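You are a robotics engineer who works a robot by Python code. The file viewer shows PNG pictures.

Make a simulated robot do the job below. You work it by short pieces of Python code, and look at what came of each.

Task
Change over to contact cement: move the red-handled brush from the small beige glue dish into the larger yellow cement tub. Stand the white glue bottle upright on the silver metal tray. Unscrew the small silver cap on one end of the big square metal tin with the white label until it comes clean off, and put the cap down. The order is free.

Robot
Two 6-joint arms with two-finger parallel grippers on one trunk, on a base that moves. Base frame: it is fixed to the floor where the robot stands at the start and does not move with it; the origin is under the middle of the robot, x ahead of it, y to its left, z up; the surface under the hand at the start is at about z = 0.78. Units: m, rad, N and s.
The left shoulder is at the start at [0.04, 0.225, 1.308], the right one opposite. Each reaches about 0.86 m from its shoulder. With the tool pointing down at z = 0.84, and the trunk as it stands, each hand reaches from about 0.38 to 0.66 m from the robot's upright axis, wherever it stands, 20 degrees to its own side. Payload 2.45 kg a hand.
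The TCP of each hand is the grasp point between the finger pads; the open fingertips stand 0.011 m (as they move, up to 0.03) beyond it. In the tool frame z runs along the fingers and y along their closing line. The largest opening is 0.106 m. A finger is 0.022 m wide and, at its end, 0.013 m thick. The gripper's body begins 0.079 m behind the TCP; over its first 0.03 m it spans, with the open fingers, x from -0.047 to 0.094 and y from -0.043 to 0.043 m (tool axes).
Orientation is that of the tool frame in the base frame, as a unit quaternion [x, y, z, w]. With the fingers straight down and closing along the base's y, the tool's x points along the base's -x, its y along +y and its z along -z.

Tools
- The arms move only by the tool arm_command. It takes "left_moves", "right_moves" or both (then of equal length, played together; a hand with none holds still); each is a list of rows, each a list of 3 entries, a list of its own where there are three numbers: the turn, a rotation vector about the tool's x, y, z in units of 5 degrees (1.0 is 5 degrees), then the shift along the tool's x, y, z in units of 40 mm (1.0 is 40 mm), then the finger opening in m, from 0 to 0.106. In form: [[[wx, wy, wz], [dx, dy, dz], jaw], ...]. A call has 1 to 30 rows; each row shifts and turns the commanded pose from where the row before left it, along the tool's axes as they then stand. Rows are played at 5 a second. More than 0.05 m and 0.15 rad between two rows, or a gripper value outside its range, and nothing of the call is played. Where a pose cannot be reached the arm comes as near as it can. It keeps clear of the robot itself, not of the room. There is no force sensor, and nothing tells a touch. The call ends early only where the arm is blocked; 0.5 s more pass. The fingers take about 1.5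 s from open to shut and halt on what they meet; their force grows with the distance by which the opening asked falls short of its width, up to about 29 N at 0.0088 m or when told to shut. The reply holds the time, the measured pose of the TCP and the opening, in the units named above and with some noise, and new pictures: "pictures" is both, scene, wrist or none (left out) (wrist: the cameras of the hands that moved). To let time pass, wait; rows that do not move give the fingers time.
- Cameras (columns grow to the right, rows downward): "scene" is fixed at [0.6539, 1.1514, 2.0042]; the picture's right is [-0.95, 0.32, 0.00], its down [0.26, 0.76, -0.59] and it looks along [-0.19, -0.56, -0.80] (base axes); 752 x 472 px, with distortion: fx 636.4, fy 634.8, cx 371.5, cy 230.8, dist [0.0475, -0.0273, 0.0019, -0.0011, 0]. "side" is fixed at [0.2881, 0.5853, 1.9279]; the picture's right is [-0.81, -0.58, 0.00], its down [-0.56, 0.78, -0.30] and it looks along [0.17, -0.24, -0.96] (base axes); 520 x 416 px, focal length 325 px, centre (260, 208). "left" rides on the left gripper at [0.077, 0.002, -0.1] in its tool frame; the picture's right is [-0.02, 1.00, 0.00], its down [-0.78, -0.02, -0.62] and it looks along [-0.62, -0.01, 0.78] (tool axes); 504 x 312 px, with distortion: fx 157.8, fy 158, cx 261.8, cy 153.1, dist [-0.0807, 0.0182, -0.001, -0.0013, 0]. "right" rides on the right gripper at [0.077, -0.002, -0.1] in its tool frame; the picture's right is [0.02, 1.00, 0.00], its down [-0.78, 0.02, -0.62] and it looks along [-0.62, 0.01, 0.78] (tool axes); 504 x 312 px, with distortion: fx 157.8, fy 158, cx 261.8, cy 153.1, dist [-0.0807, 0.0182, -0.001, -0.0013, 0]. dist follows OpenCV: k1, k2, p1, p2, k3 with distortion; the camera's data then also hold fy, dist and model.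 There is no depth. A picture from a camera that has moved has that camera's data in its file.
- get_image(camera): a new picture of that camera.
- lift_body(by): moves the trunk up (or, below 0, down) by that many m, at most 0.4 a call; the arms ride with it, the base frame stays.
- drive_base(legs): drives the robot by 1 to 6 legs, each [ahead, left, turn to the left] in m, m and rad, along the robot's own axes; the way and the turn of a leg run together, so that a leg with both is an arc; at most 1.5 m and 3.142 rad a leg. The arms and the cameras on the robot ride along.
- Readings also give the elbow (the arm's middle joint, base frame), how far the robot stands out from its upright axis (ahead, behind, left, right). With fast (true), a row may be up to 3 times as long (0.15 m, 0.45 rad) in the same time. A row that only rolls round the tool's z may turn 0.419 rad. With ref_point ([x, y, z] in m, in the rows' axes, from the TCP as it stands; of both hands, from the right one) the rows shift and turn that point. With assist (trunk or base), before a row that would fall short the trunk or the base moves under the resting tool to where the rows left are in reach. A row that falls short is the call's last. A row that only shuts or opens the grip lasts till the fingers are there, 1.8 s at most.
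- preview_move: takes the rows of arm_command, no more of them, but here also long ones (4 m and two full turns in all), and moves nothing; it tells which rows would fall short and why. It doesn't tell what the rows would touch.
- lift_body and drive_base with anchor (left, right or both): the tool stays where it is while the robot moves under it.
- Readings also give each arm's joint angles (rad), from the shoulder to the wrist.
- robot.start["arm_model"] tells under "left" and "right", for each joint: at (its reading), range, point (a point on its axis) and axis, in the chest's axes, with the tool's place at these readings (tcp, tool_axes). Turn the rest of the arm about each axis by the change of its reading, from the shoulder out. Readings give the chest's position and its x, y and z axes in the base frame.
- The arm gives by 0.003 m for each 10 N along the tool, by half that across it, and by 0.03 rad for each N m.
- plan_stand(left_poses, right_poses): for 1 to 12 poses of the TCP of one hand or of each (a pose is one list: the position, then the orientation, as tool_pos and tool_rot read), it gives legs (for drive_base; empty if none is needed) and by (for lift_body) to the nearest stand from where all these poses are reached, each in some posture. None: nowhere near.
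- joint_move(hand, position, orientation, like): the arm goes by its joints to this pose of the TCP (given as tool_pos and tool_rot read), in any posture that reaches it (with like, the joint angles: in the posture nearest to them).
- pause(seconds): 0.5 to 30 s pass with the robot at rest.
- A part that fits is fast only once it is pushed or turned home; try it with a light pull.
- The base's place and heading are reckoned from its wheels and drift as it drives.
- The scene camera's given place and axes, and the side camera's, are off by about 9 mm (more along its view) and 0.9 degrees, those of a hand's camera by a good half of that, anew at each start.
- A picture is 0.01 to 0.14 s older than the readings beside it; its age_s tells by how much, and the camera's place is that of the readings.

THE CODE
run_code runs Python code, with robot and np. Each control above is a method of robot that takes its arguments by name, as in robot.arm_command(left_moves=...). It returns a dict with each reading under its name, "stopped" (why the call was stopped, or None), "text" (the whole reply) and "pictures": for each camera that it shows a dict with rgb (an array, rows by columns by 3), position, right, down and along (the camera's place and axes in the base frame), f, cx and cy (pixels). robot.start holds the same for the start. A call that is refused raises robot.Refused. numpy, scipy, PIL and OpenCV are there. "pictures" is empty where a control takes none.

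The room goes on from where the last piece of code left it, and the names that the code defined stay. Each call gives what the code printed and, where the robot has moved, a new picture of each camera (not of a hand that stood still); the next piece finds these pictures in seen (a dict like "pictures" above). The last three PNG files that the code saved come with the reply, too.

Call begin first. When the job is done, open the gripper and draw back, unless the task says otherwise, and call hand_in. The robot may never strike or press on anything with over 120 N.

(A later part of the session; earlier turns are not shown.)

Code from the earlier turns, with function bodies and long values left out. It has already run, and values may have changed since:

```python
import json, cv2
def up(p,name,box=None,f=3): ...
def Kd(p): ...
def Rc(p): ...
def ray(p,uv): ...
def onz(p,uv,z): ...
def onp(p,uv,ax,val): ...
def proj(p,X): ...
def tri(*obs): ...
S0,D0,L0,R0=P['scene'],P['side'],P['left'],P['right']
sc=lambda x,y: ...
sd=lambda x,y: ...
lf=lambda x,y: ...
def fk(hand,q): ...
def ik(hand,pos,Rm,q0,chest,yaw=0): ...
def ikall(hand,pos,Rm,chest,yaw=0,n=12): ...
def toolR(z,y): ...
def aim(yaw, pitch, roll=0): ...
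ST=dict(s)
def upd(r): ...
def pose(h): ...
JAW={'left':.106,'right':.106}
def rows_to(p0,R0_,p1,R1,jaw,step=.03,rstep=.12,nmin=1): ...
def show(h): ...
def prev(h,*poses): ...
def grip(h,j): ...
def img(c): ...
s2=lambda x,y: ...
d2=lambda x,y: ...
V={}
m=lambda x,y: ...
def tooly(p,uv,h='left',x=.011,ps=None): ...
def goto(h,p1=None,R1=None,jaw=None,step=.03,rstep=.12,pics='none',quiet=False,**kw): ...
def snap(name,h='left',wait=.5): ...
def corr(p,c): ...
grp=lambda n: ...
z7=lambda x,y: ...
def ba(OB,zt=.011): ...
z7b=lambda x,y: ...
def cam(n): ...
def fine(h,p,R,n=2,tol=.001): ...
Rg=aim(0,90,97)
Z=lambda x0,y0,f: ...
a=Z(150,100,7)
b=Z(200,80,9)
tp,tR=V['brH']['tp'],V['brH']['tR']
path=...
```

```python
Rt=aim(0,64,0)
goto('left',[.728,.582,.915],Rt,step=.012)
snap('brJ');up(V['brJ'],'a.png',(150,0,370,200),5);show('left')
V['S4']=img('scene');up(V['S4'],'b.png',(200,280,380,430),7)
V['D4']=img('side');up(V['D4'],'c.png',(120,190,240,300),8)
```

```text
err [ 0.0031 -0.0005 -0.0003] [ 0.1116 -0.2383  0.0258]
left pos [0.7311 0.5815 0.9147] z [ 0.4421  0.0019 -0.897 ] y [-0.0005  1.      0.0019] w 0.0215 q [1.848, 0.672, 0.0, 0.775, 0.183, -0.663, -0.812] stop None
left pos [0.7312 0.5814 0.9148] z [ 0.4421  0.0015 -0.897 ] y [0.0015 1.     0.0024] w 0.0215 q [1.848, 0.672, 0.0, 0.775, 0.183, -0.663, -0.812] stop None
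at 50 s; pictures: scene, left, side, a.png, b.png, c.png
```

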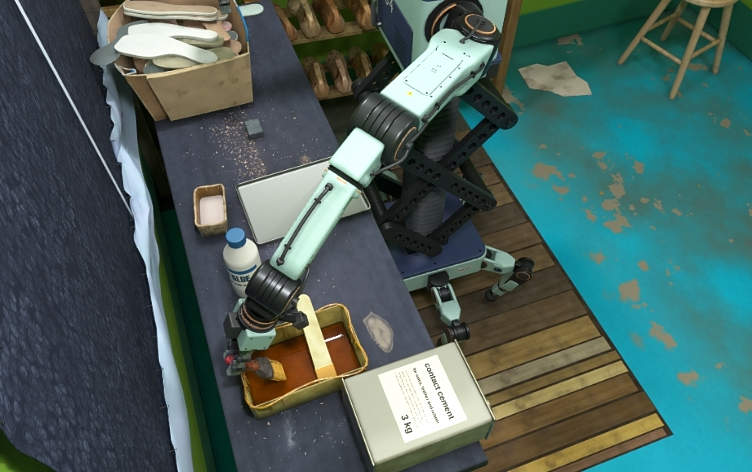

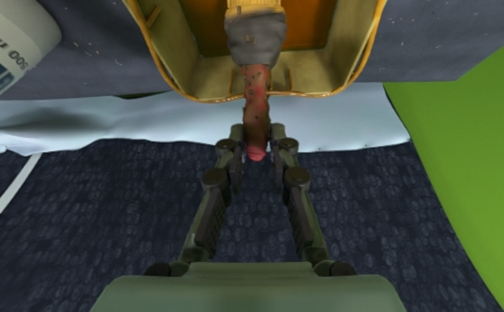

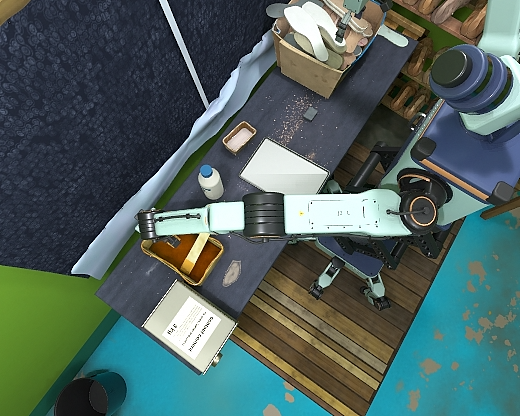

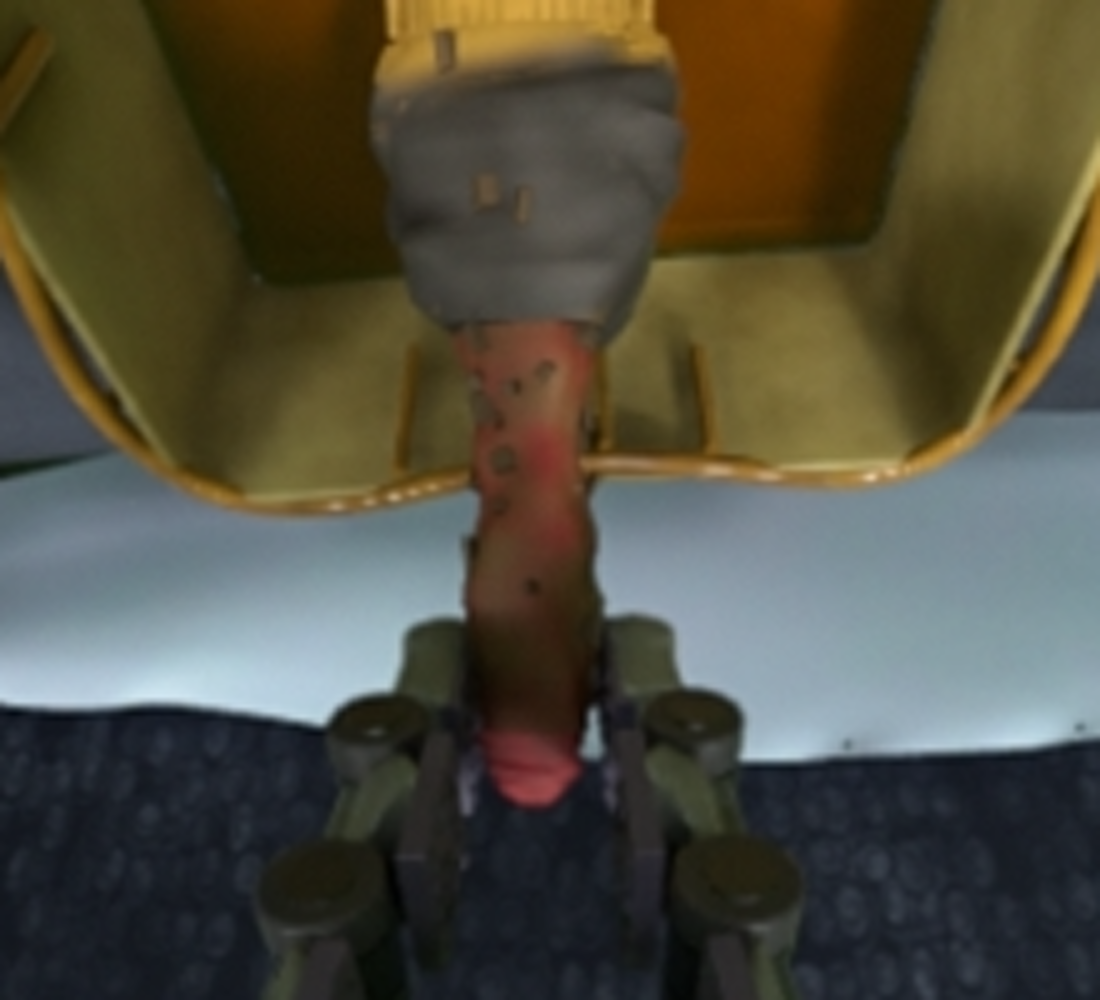

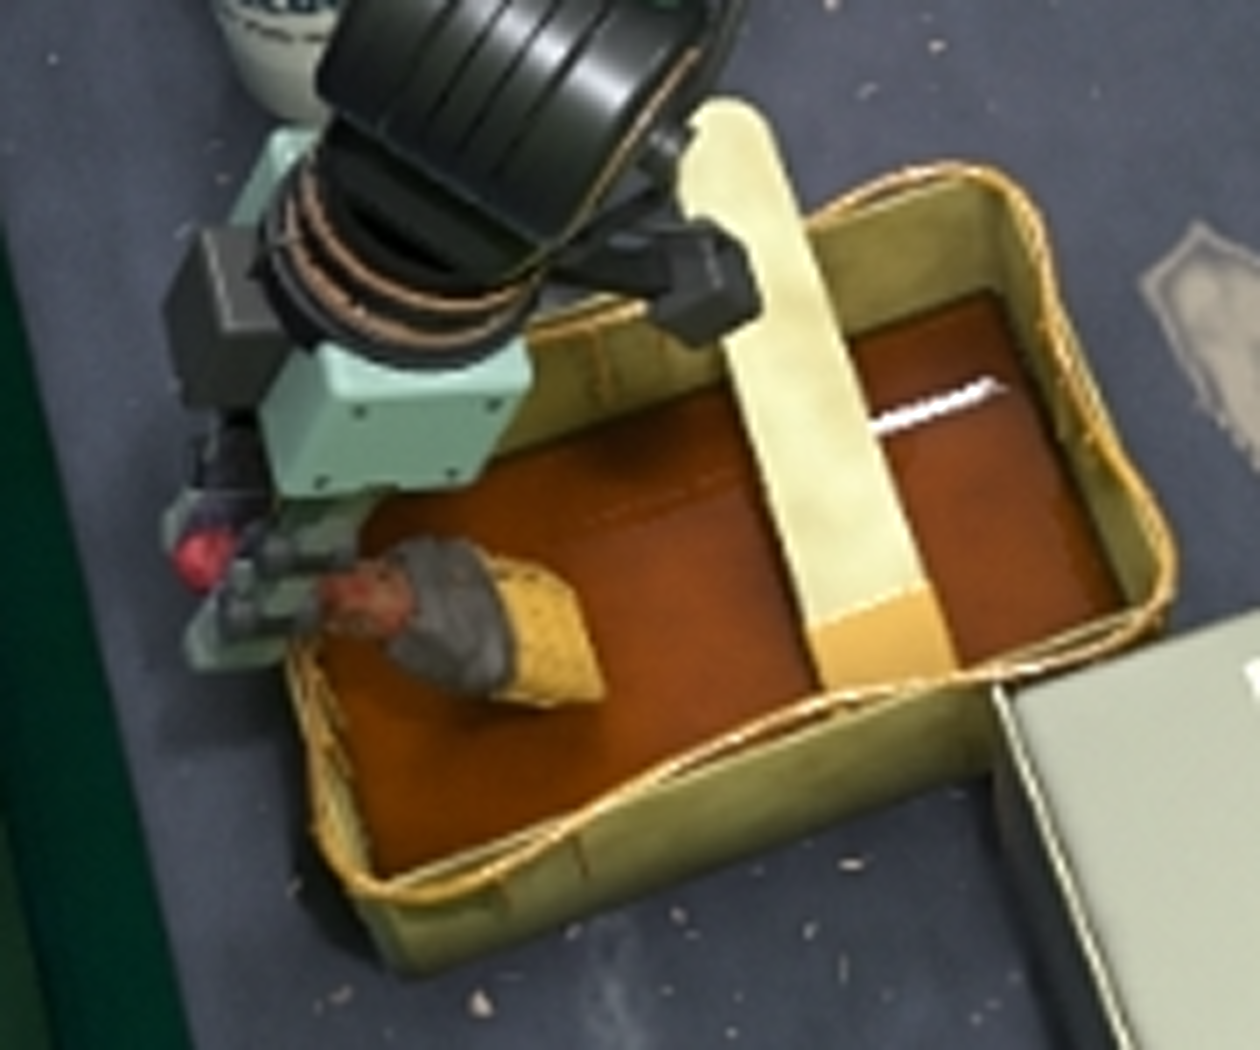

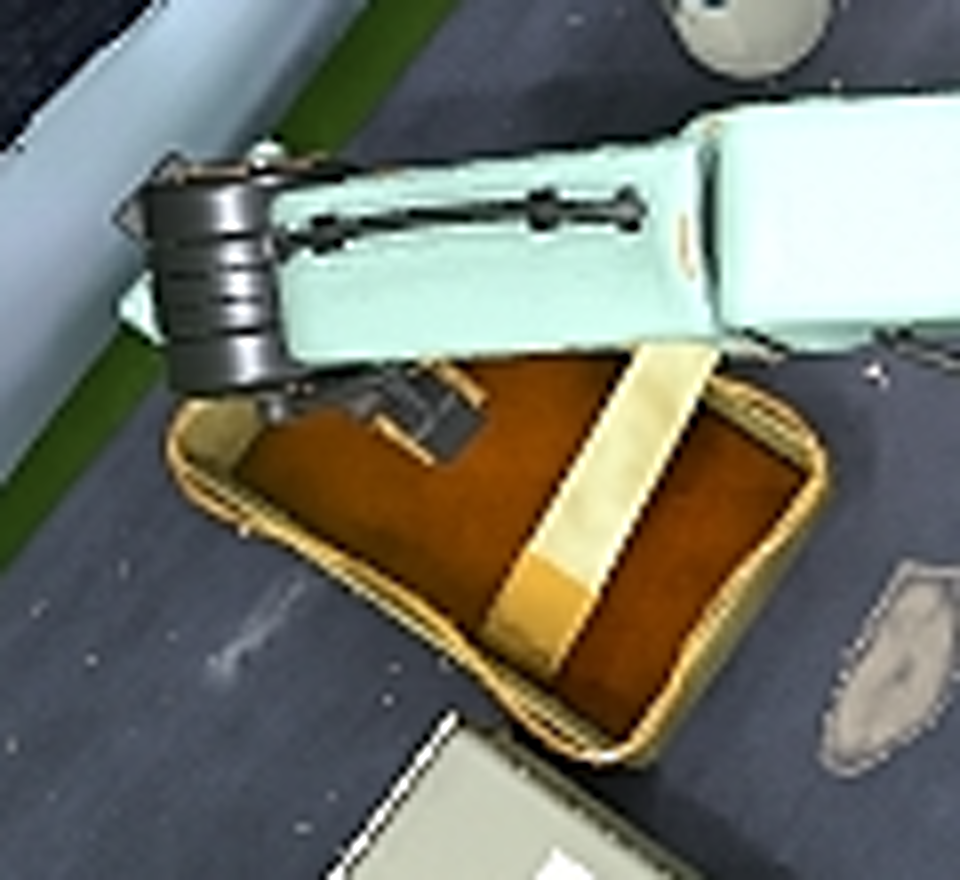

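```python
def rel(h,d,n=1,pics='none'):
    p,R=pose(h);rows=[[[0,0,0],list(R.T@np.array(d)/n/.04),JAW[h]]]*n
    return upd(robot.arm_command(**{h+'_moves':rows},pictures=pics))
def shift(a,b,box):
    g=lambda p:cv2.cvtColor(p['rgb'],cv2.COLOR_RGB2GRAY).astype(np.float32)[box[1]:box[3],box[0]:box[2]]
    w=np.eye(2,3,dtype=np.float32)
    try: cc,w=cv2.findTransformECC(g(a),g(b),w,cv2.MOTION_TRANSLATION)
    except Exception as e: return None
    return w[:,2]
for i in range(3):
    rel('left',[0.0005,0,-.0038]);p=snap('brK%d'%i);sh=shift(V['brJ'],p,(235,3,278,62));print(p['tp'],sh)
    if sh is None or abs(sh[1])>.7: break
up(p,'a.png',(150,0,370,200),5)
V['S4']=img('scene');up(V['S4'],'b.png',(200,280,380,430),7)
```

```text
[0.7303 0.5821 0.9113] [-0.0632  0.0145]
[0.7325 0.5825 0.907 ] None
at 53 s; pictures: scene, left, side, a.png, b.png
```

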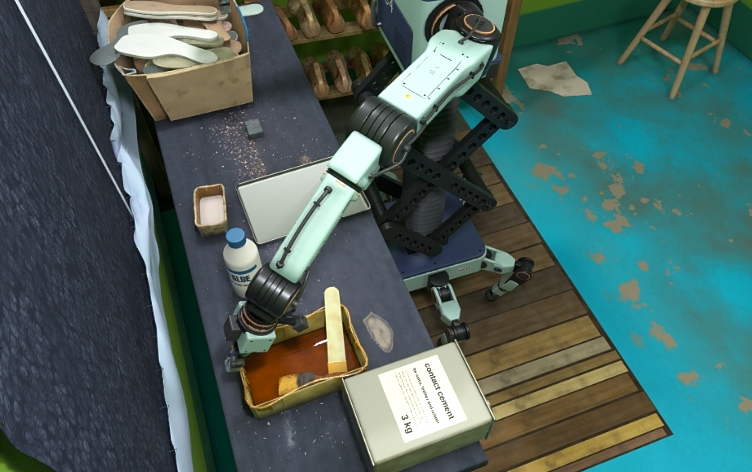

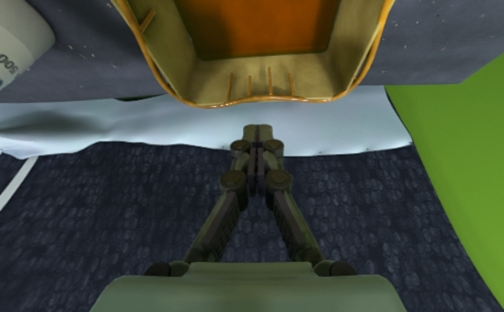

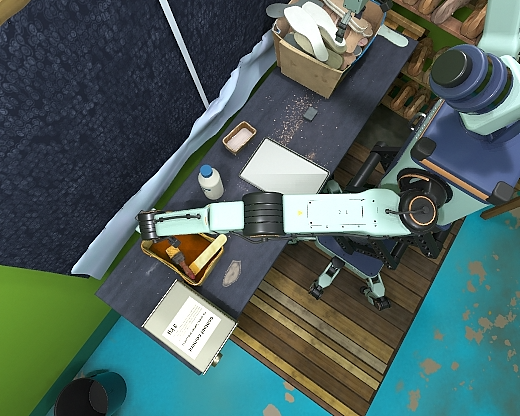

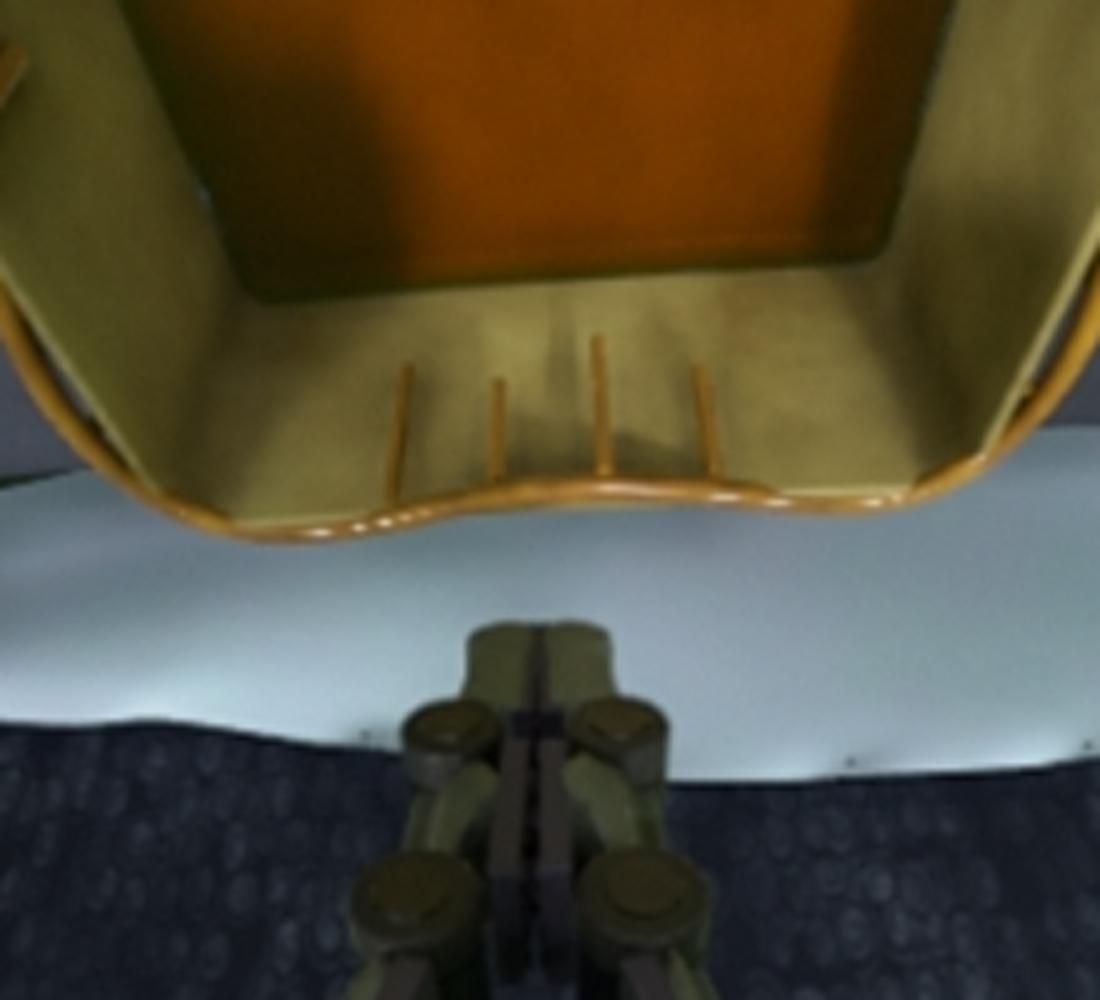

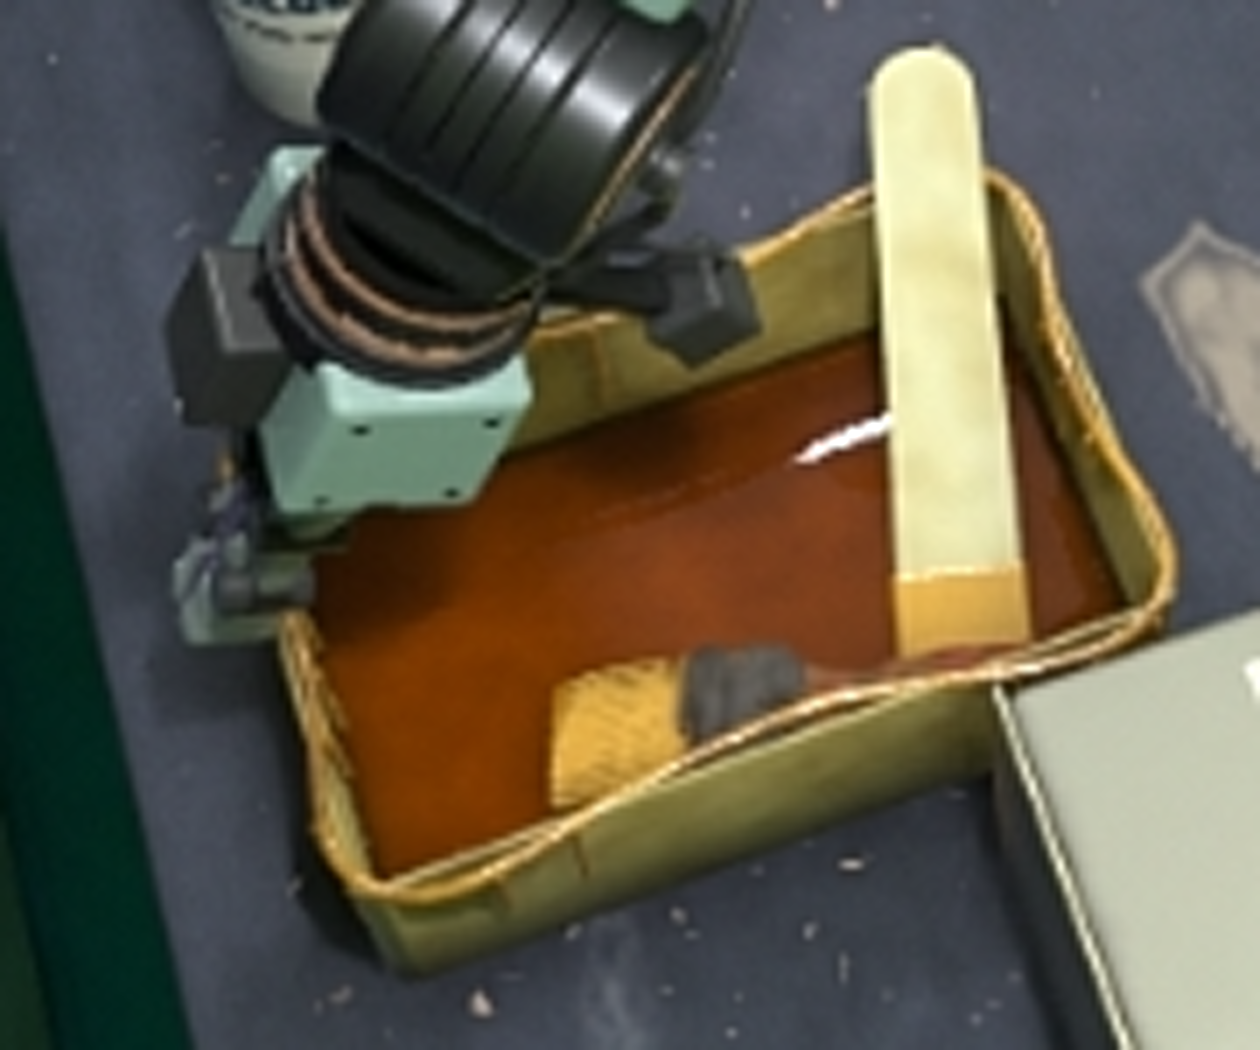

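```python
goto('left',[.68,.58,1.0],aim(0,80,0),jaw=.106)
goto('left',[.57,.575,.98],aim(0,90,0))
snap('tubB');up(V['tubB'],'a.png',(140,0,380,200),6)
goto('left',[.53,.47,1.05],aim(0,90,0))
snap('tubC');up(V['tubC'],'c.png',(230,20,430,200),6)
V['S5']=img('scene');up(V['S5'],'b.png',(200,280,380,430),7)
V['D5']=img('side')
```

```text
err [-0.0015 -0.0005  0.0016] [ 0.1142 -0.0983  0.01  ]
left pos [0.6785 0.5795 1.0016] z [ 0.1753  0.002  -0.9845] y [-0.0002  1.      0.002 ] w 0.0982 q [2.091, 0.681, 0.0, 0.824, -0.25, -1.03, -0.524] stop None
err [ 0.0015 -0.0005 -0.0004] [-0.3438 -0.3438 -0.    ]
left pos [0.5715 0.5745 0.9796] z [ 0.006 -0.006 -1.   ] y [ 0.     1.    -0.006] w 0.1061 q [2.395, 0.89, 0.0, 1.262, -0.716, -1.037, -0.279] stop None
err [-0.0021  0.0001 -0.002 ] [-0.1146 -0.2292  0.1146]
left pos [0.5279 0.4701 1.048 ] z [ 0.004 -0.002 -1.   ] y [-0.002  1.    -0.002] w 0.1061 q [2.815, 0.941, 0.0, 1.733, -0.991, -1.148, 0.145] stop None
at 59 s; pictures: scene, left, side, a.png, c.png, b.png
```

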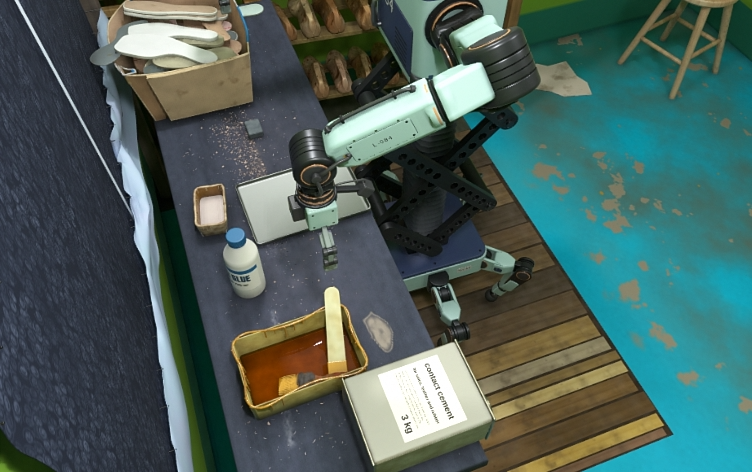

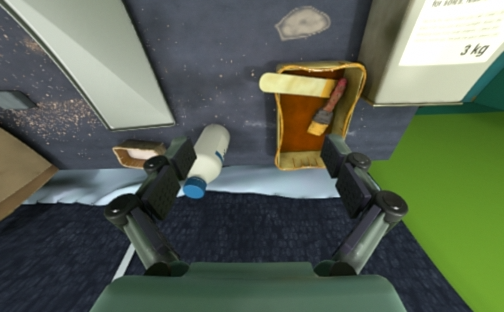

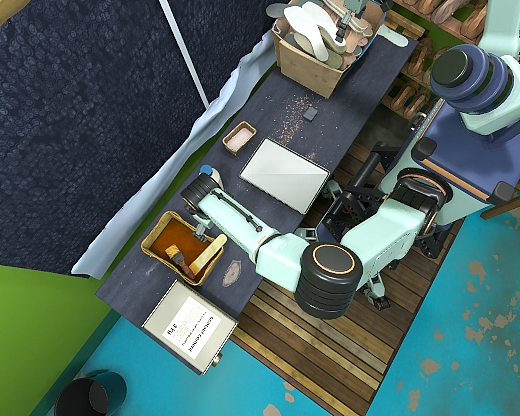

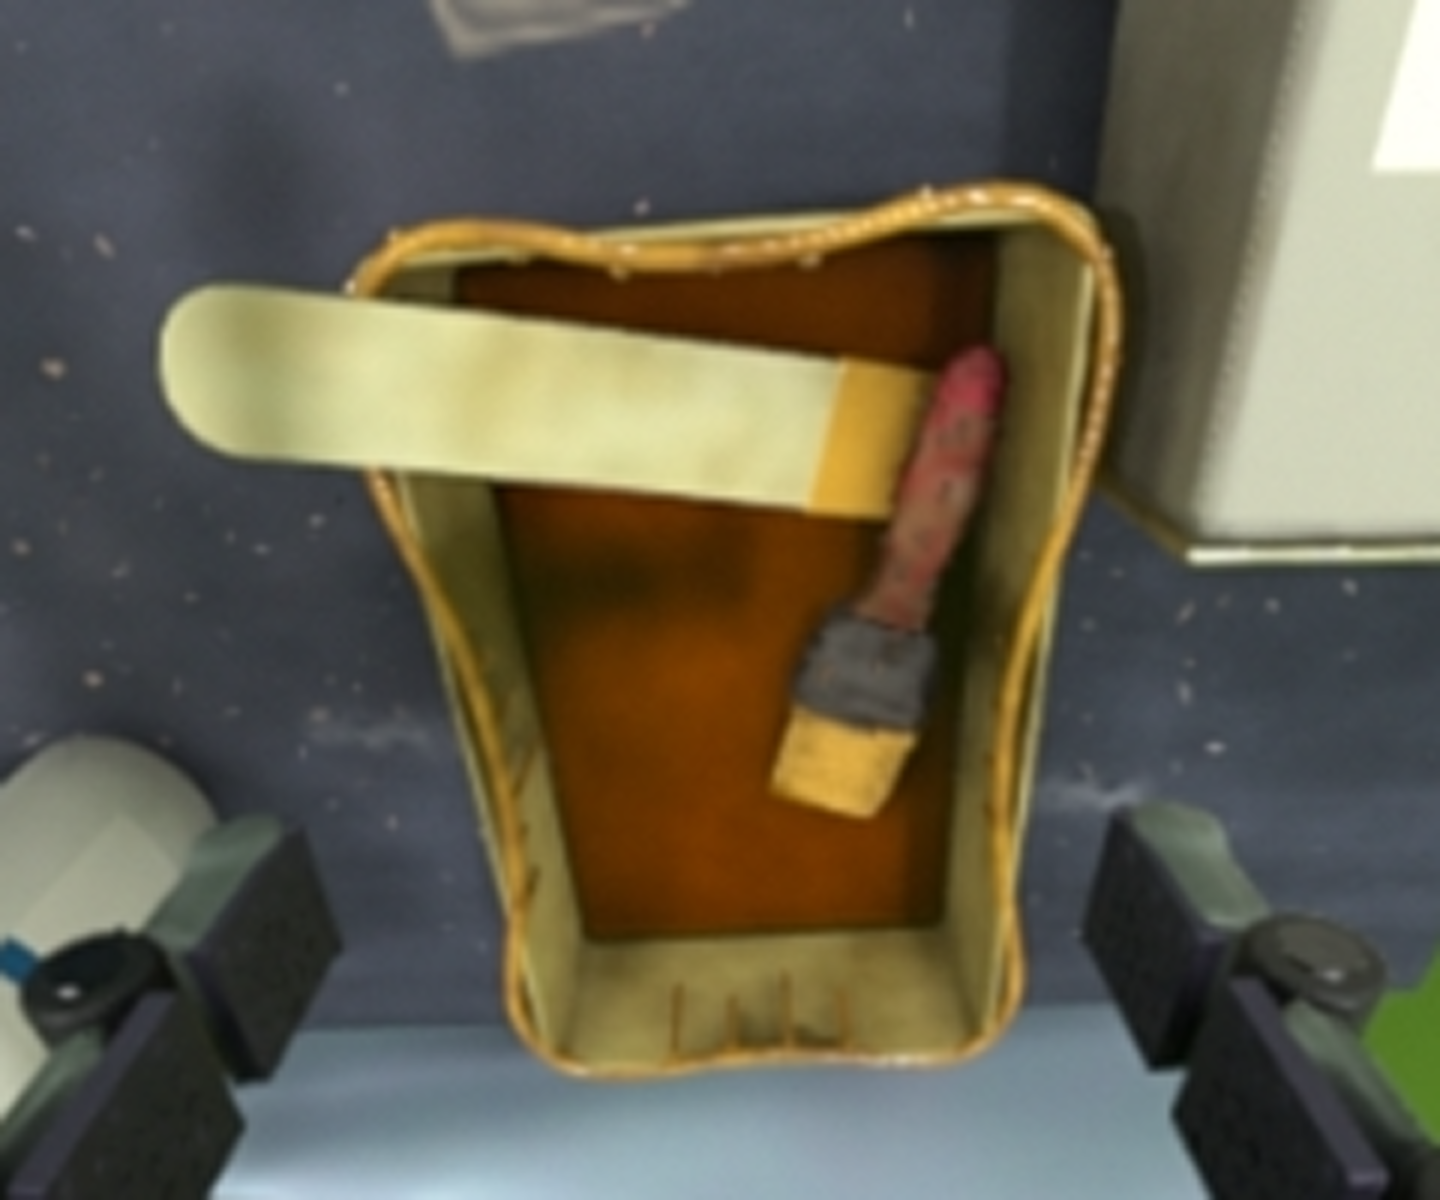

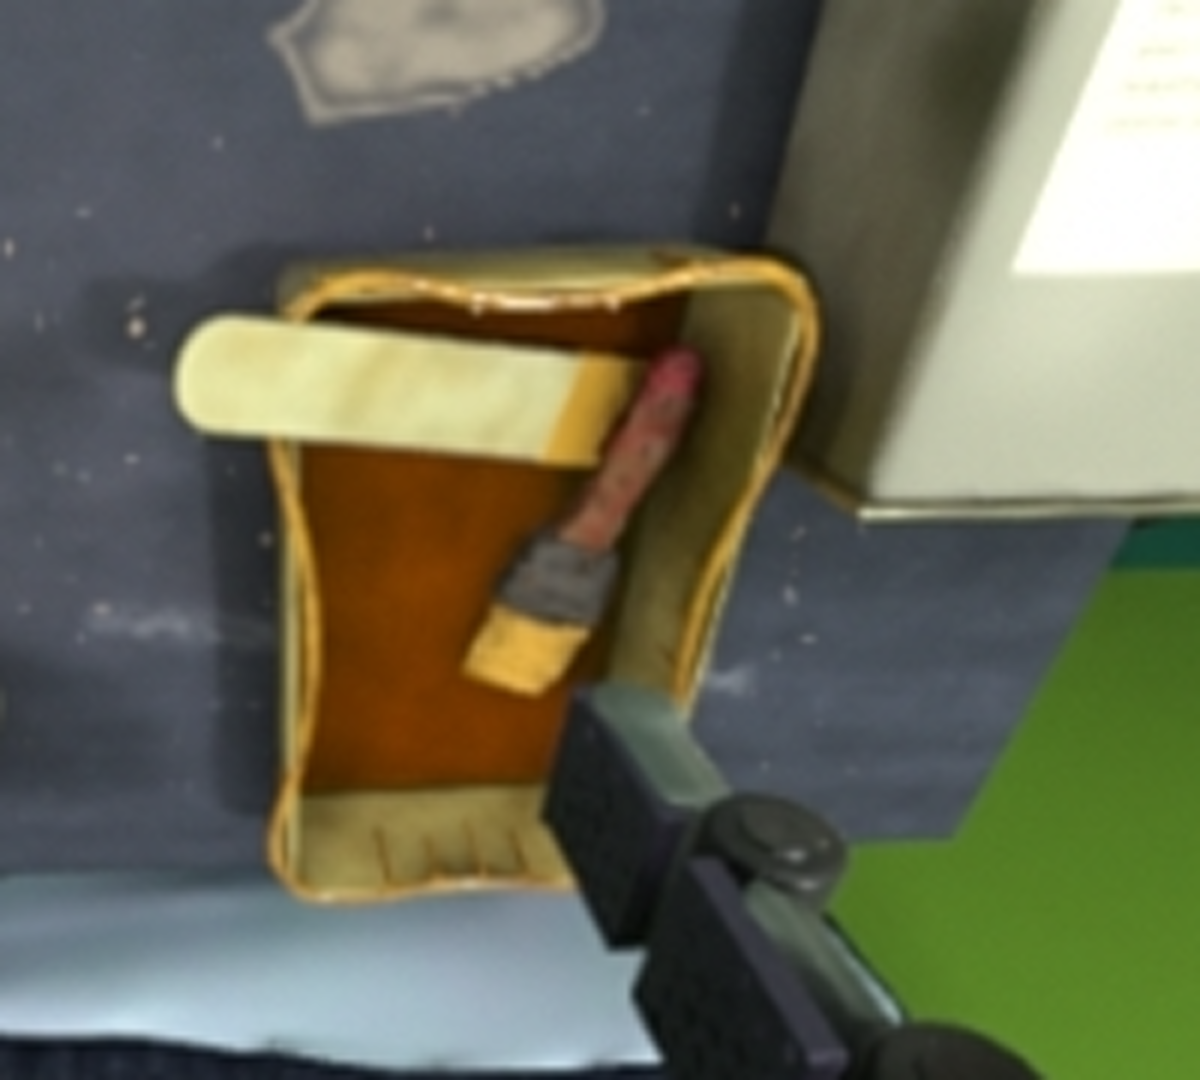

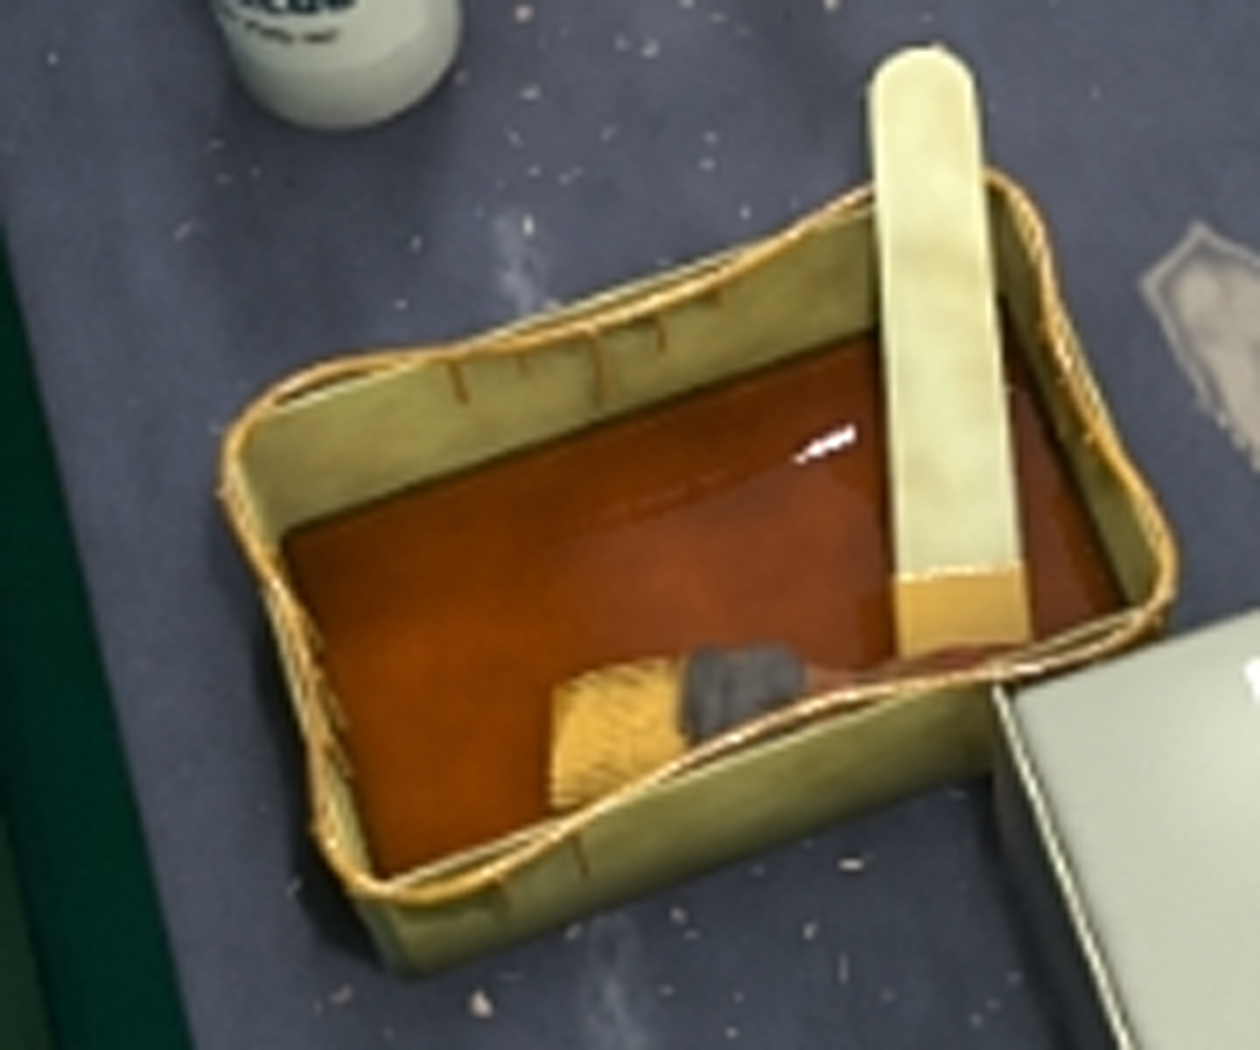

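```python
a=Z(140,0,6);c=Z(230,20,6);b=Z(200,280,7);o1=Z(190,0,7);o2=Z(220,290,8)
for n,obs in {'tip':[('tubB',a(160,362)),('tubC',c(177,378)),('S5',b(922,47))],
 'line far':[('tubB',a(808,512)),('tubC',c(545,460)),('S5',b(895,580))],
 'line near':[('tubB',a(845,358)),('tubC',c(580,352)),('S5',b(1023,567))],
 'old tip':[('tubA',o1(12,450)),('S0',o2(662,32)),('botA',lf(897,279))],
 'old line far':[('tubA',o1(650,462)),('S0',o2(762,638))],
 'old line near':[('tubA',o1(648,290)),('S0',o2(900,587))],
 'brush tip':[('tubB',a(982,350)),('tubC',c(682,352))],
 'bristle':[('tubB',a(770,790)),('tubC',c(464,668)),('S5',b(553,688))],
 'bristle2':[('tubB',a(872,818)),('tubC',c(535,695)),('S5',b(552,805))]}.items():
    print(n,*tri(*[(cam(v),uv) for v,uv in obs]))
```

```text
tip [0.5163 0.4683 0.8839] [0.0007, 0.001, 0.0003]
line far [0.5639 0.596  0.8152] [0.0006, 0.0019, 0.0014]
line near [0.5275 0.6031 0.8123] [0.0011, 0.0013, 0.0017]
old tip [0.577  0.465  0.8828] [0.0005, 0.0007, 0.0011]
old line far [0.5926 0.6008 0.8134] [0.0003, 0.0003]
old line near [0.5555 0.5985 0.8126] [0.001, 0.001]
brush tip [0.5257 0.6388 0.8113] [0.0002, 0.0002]
bristle [0.6635 0.5868 0.7919] [0.0006, 0.0031, 0.0025]
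bristle2 [0.6733 0.6215 0.7956] [0.0013, 0.0011, 0.0009]
at 59 s; pictures: none, as the robot has not moved
```

```python
Rd=aim(0,90,0)
goto('left',[.475,.478,.95],Rd,jaw=0.0)
grip('left',0.0)
goto('left',[.475,.478,.886],Rd,step=.012)
snap('stA');up(V['stA'],'a.png',(160,40,400,240),5)
V['S6']=img('scene');up(V['S6'],'b.png',(220,240,400,420),6)
```

```text
err [0.0012 0.002  0.0012] [ 0.2292  0.6875 -0.2292]
left pos [0.4762 0.48   0.9512] z [-0.012   0.004  -0.9999] y [0.004 1.    0.004] w 0.0004 q [2.939, 1.459, 0.0, 1.888, -1.531, -1.356, 0.321] stop None
left pos [0.476  0.4797 0.9513] z [-0.012   0.004  -0.9999] y [0.004 1.    0.004] w 0.0004 q [2.934, 1.45, 0.0, 1.89, -1.524, -1.349, 0.321] stop None
err [ 0.0007 -0.0009 -0.002 ] [ 0.1146 -0.2292 -0.3438]
left pos [0.4757 0.4771 0.884 ] z [ 0.004  0.002 -1.   ] y [0.006 1.    0.002] w 0.0004 q [2.606, 1.267, 0.0, 1.859, -1.449, -0.97, 0.33] stop None
at 63 s; pictures: scene, left, side, a.png, b.png
```

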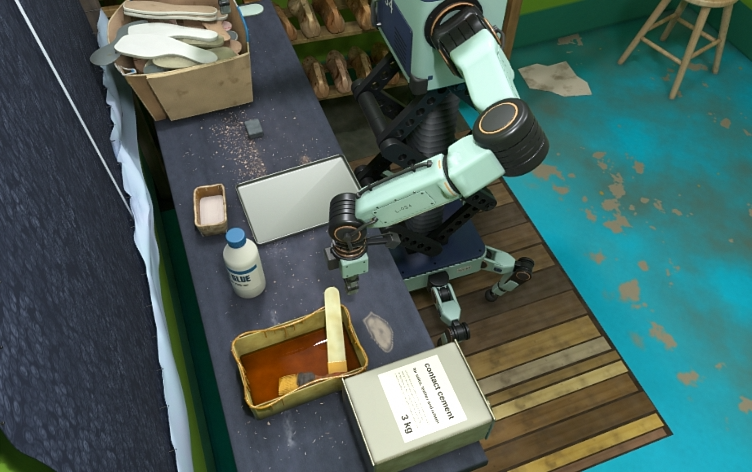

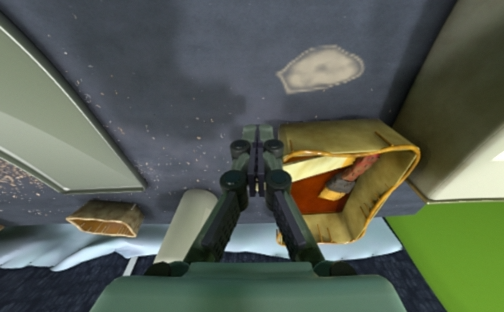

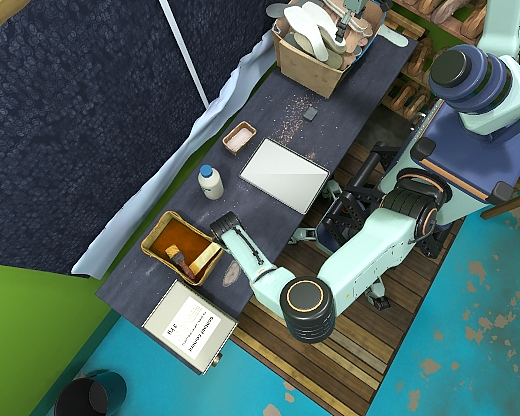

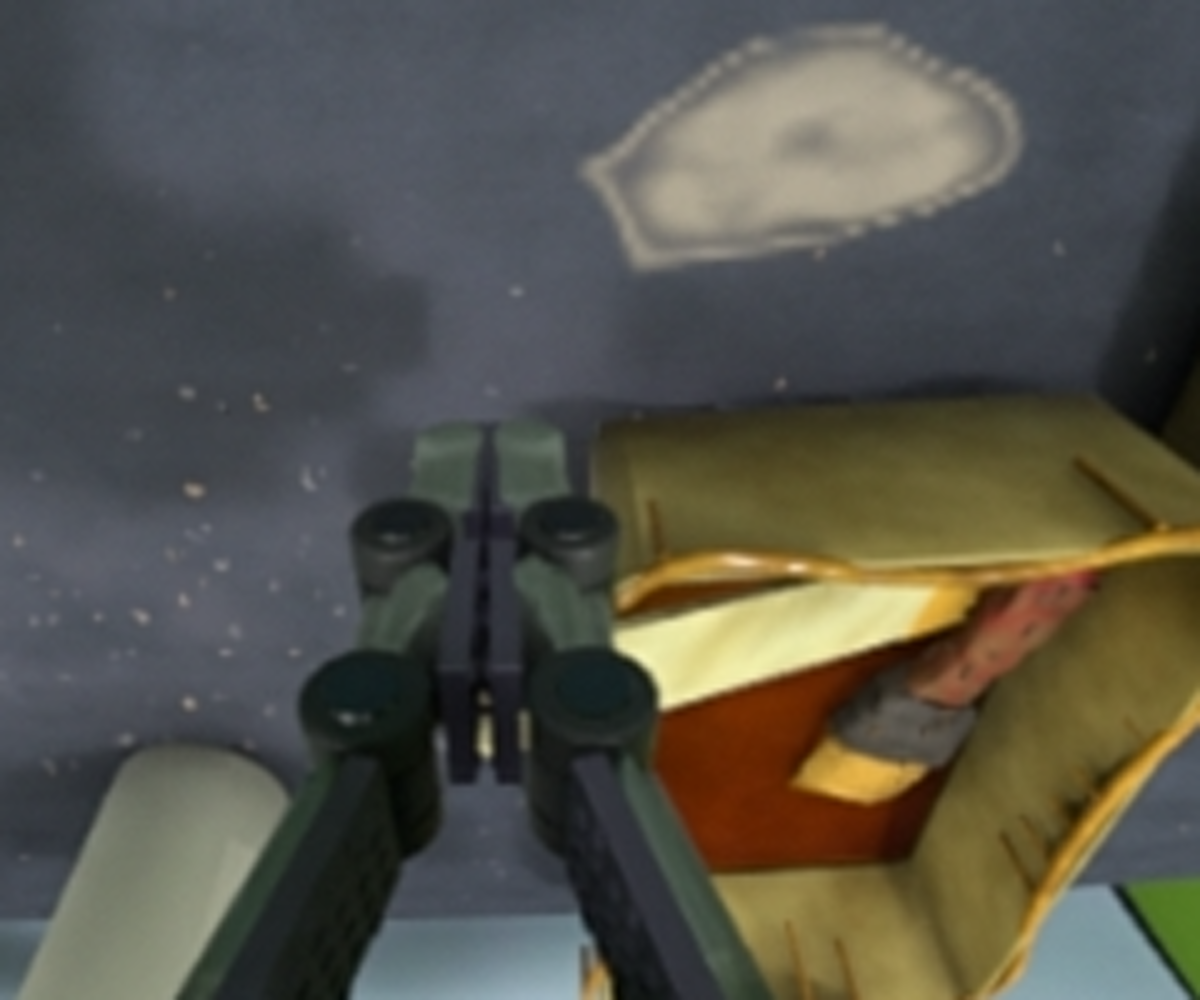

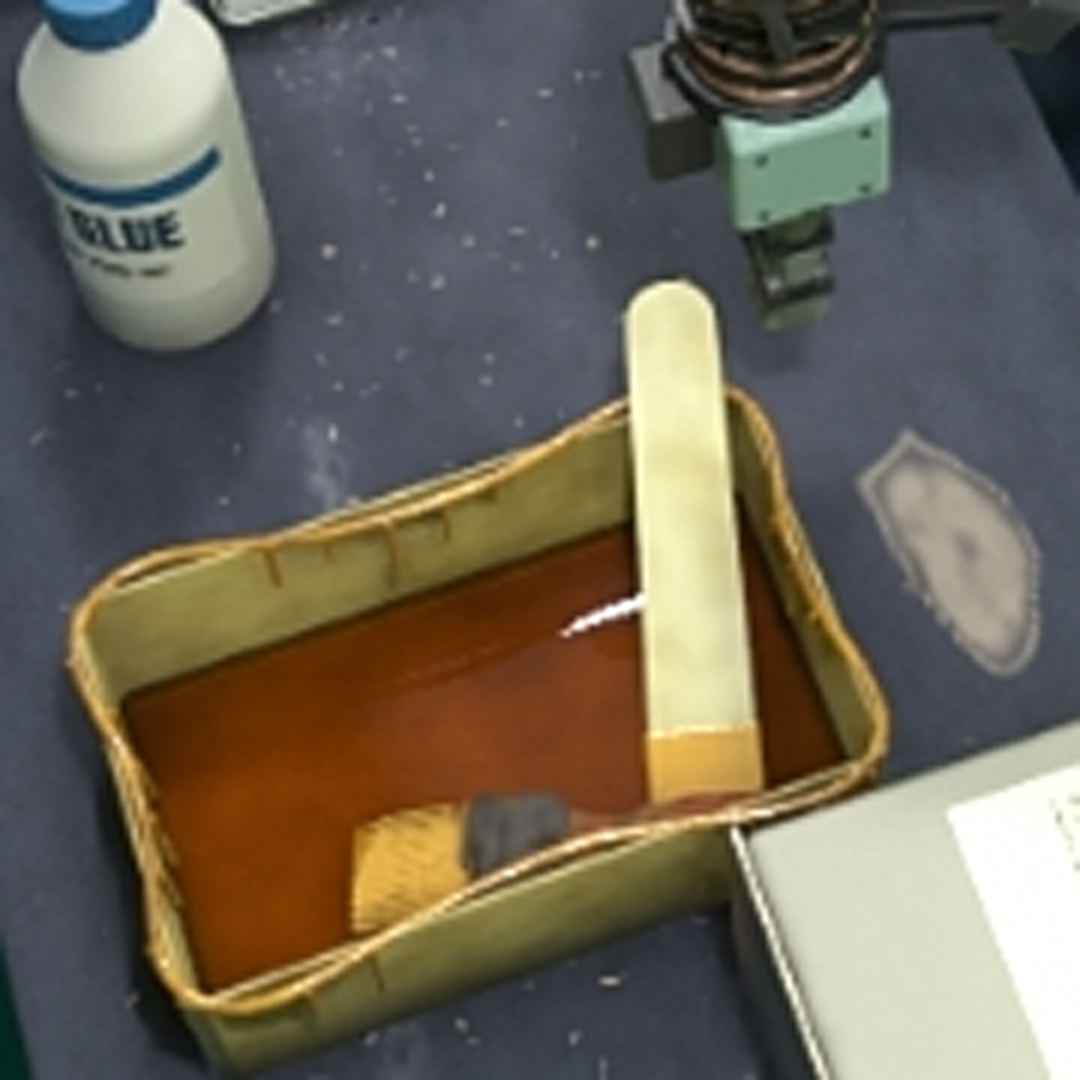

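```python
rel('left',[.04,.001,0],n=12);show('left')
V['S6']=img('scene');up(V['S6'],'a.png',(220,240,400,420),6)
```

```text
left pos [0.5132 0.4784 0.8842] z [ 0.004  0.002 -1.   ] y [0.006 1.    0.002] w 0.0004 q [2.403, 0.972, 0.0, 1.726, -1.105, -0.75, 0.183] stop None
at 66 s; pictures: scene, left, side, a.png
```

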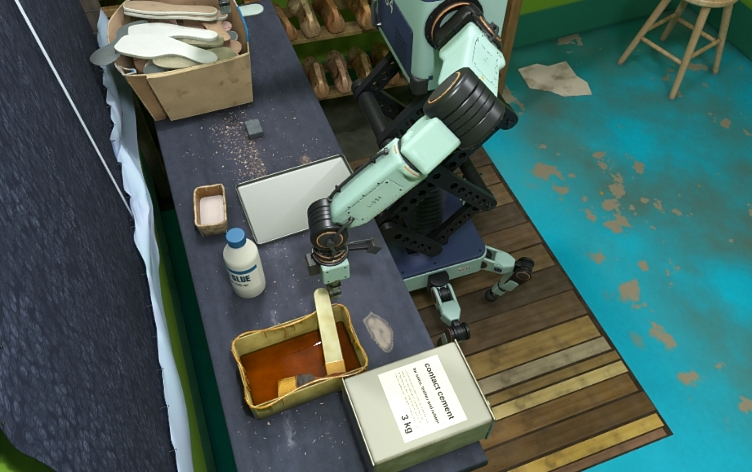

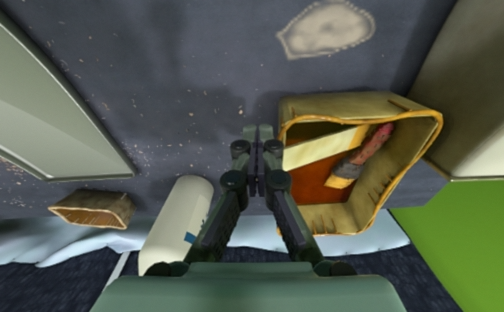

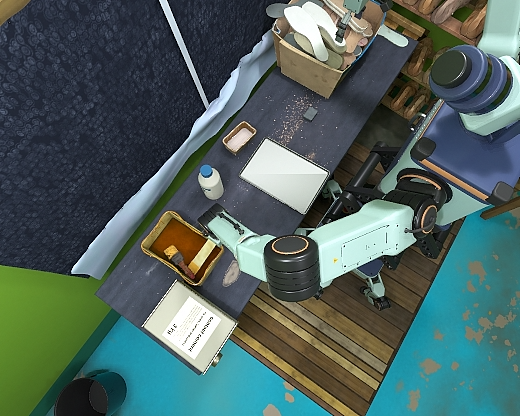

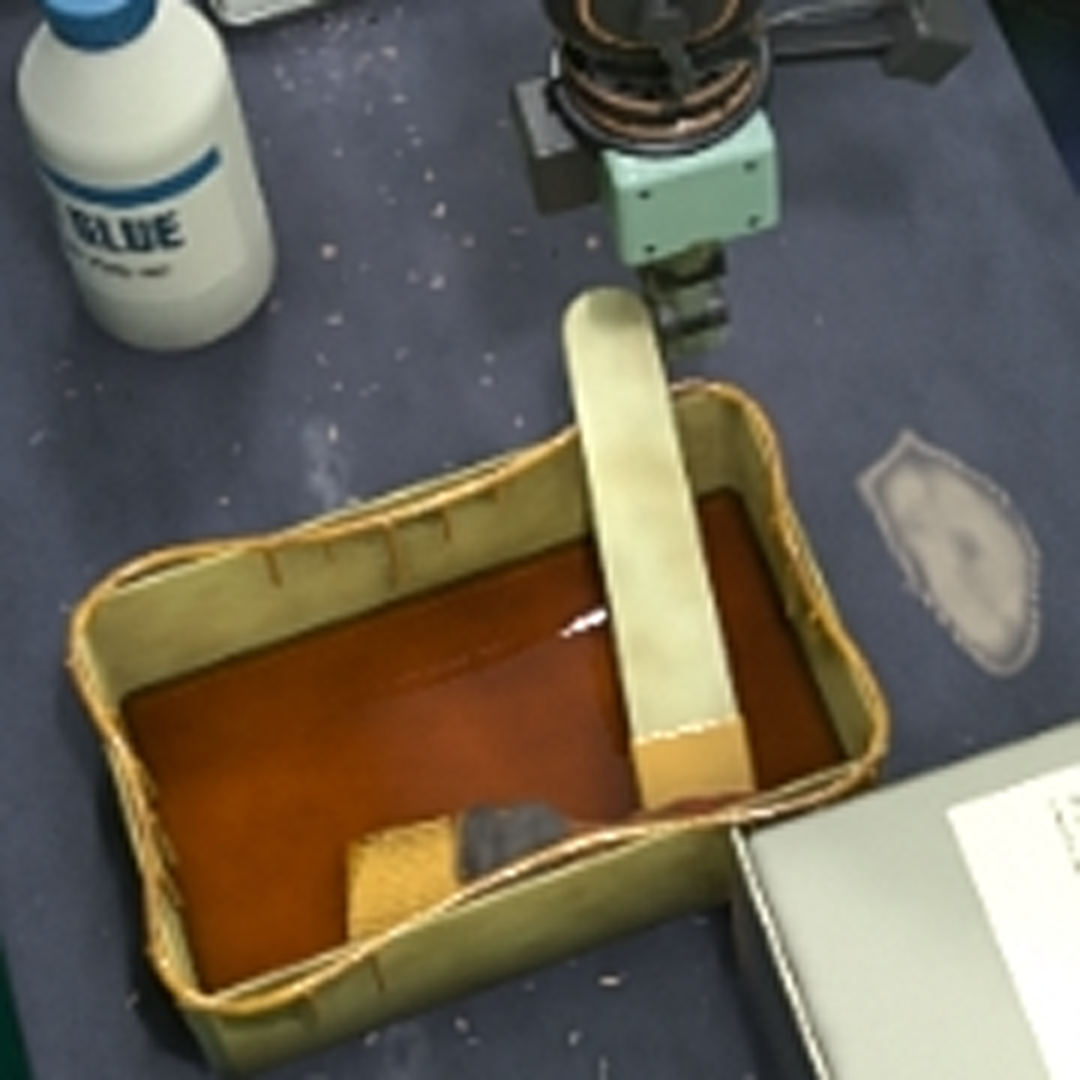

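```python
rel('left',[.033,.001,0],n=11);show('left')
rel('left',[-.015,-.005,0],n=2)
goto('left',[.53,.46,1.0],Rd,jaw=0.0)
grip('left',.106)
snap('tubD');up(V['tubD'],'b.png',(230,20,430,200),5)
V['S6']=img('scene');up(np.hstack([S0['rgb'][270:430,220:390],V['S6']['rgb'][270:430,220:390]]),'a.png',None,5)
print(ST['chest position'])
```

```text
left pos [0.5471 0.4798 0.884 ] z [ 0.004  0.002 -1.   ] y [0.006 1.    0.002] w 0.0004 q [2.288, 0.824, 0.0, 1.599, -0.848, -0.695, 0.024] stop None
err [ 0.     -0.0013  0.0003] [ 0.1146  0.     -0.2292]
left pos [0.53   0.4587 1.0003] z [ 0.     0.002 -1.   ] y [0.004 1.    0.002] w 0.0004 q [2.691, 0.92, 0.0, 1.766, -1.012, -1.011, 0.182] stop None
left pos [0.5303 0.4588 1.0005] z [ 0.     0.004 -1.   ] y [0.004 1.    0.004] w 0.1061 q [2.691, 0.92, 0.0, 1.765, -1.011, -1.011, 0.18] stop None
[0.1022, 0.0012, 1.2068]
at 74 s; pictures: scene, left, side, b.png, a.png
```

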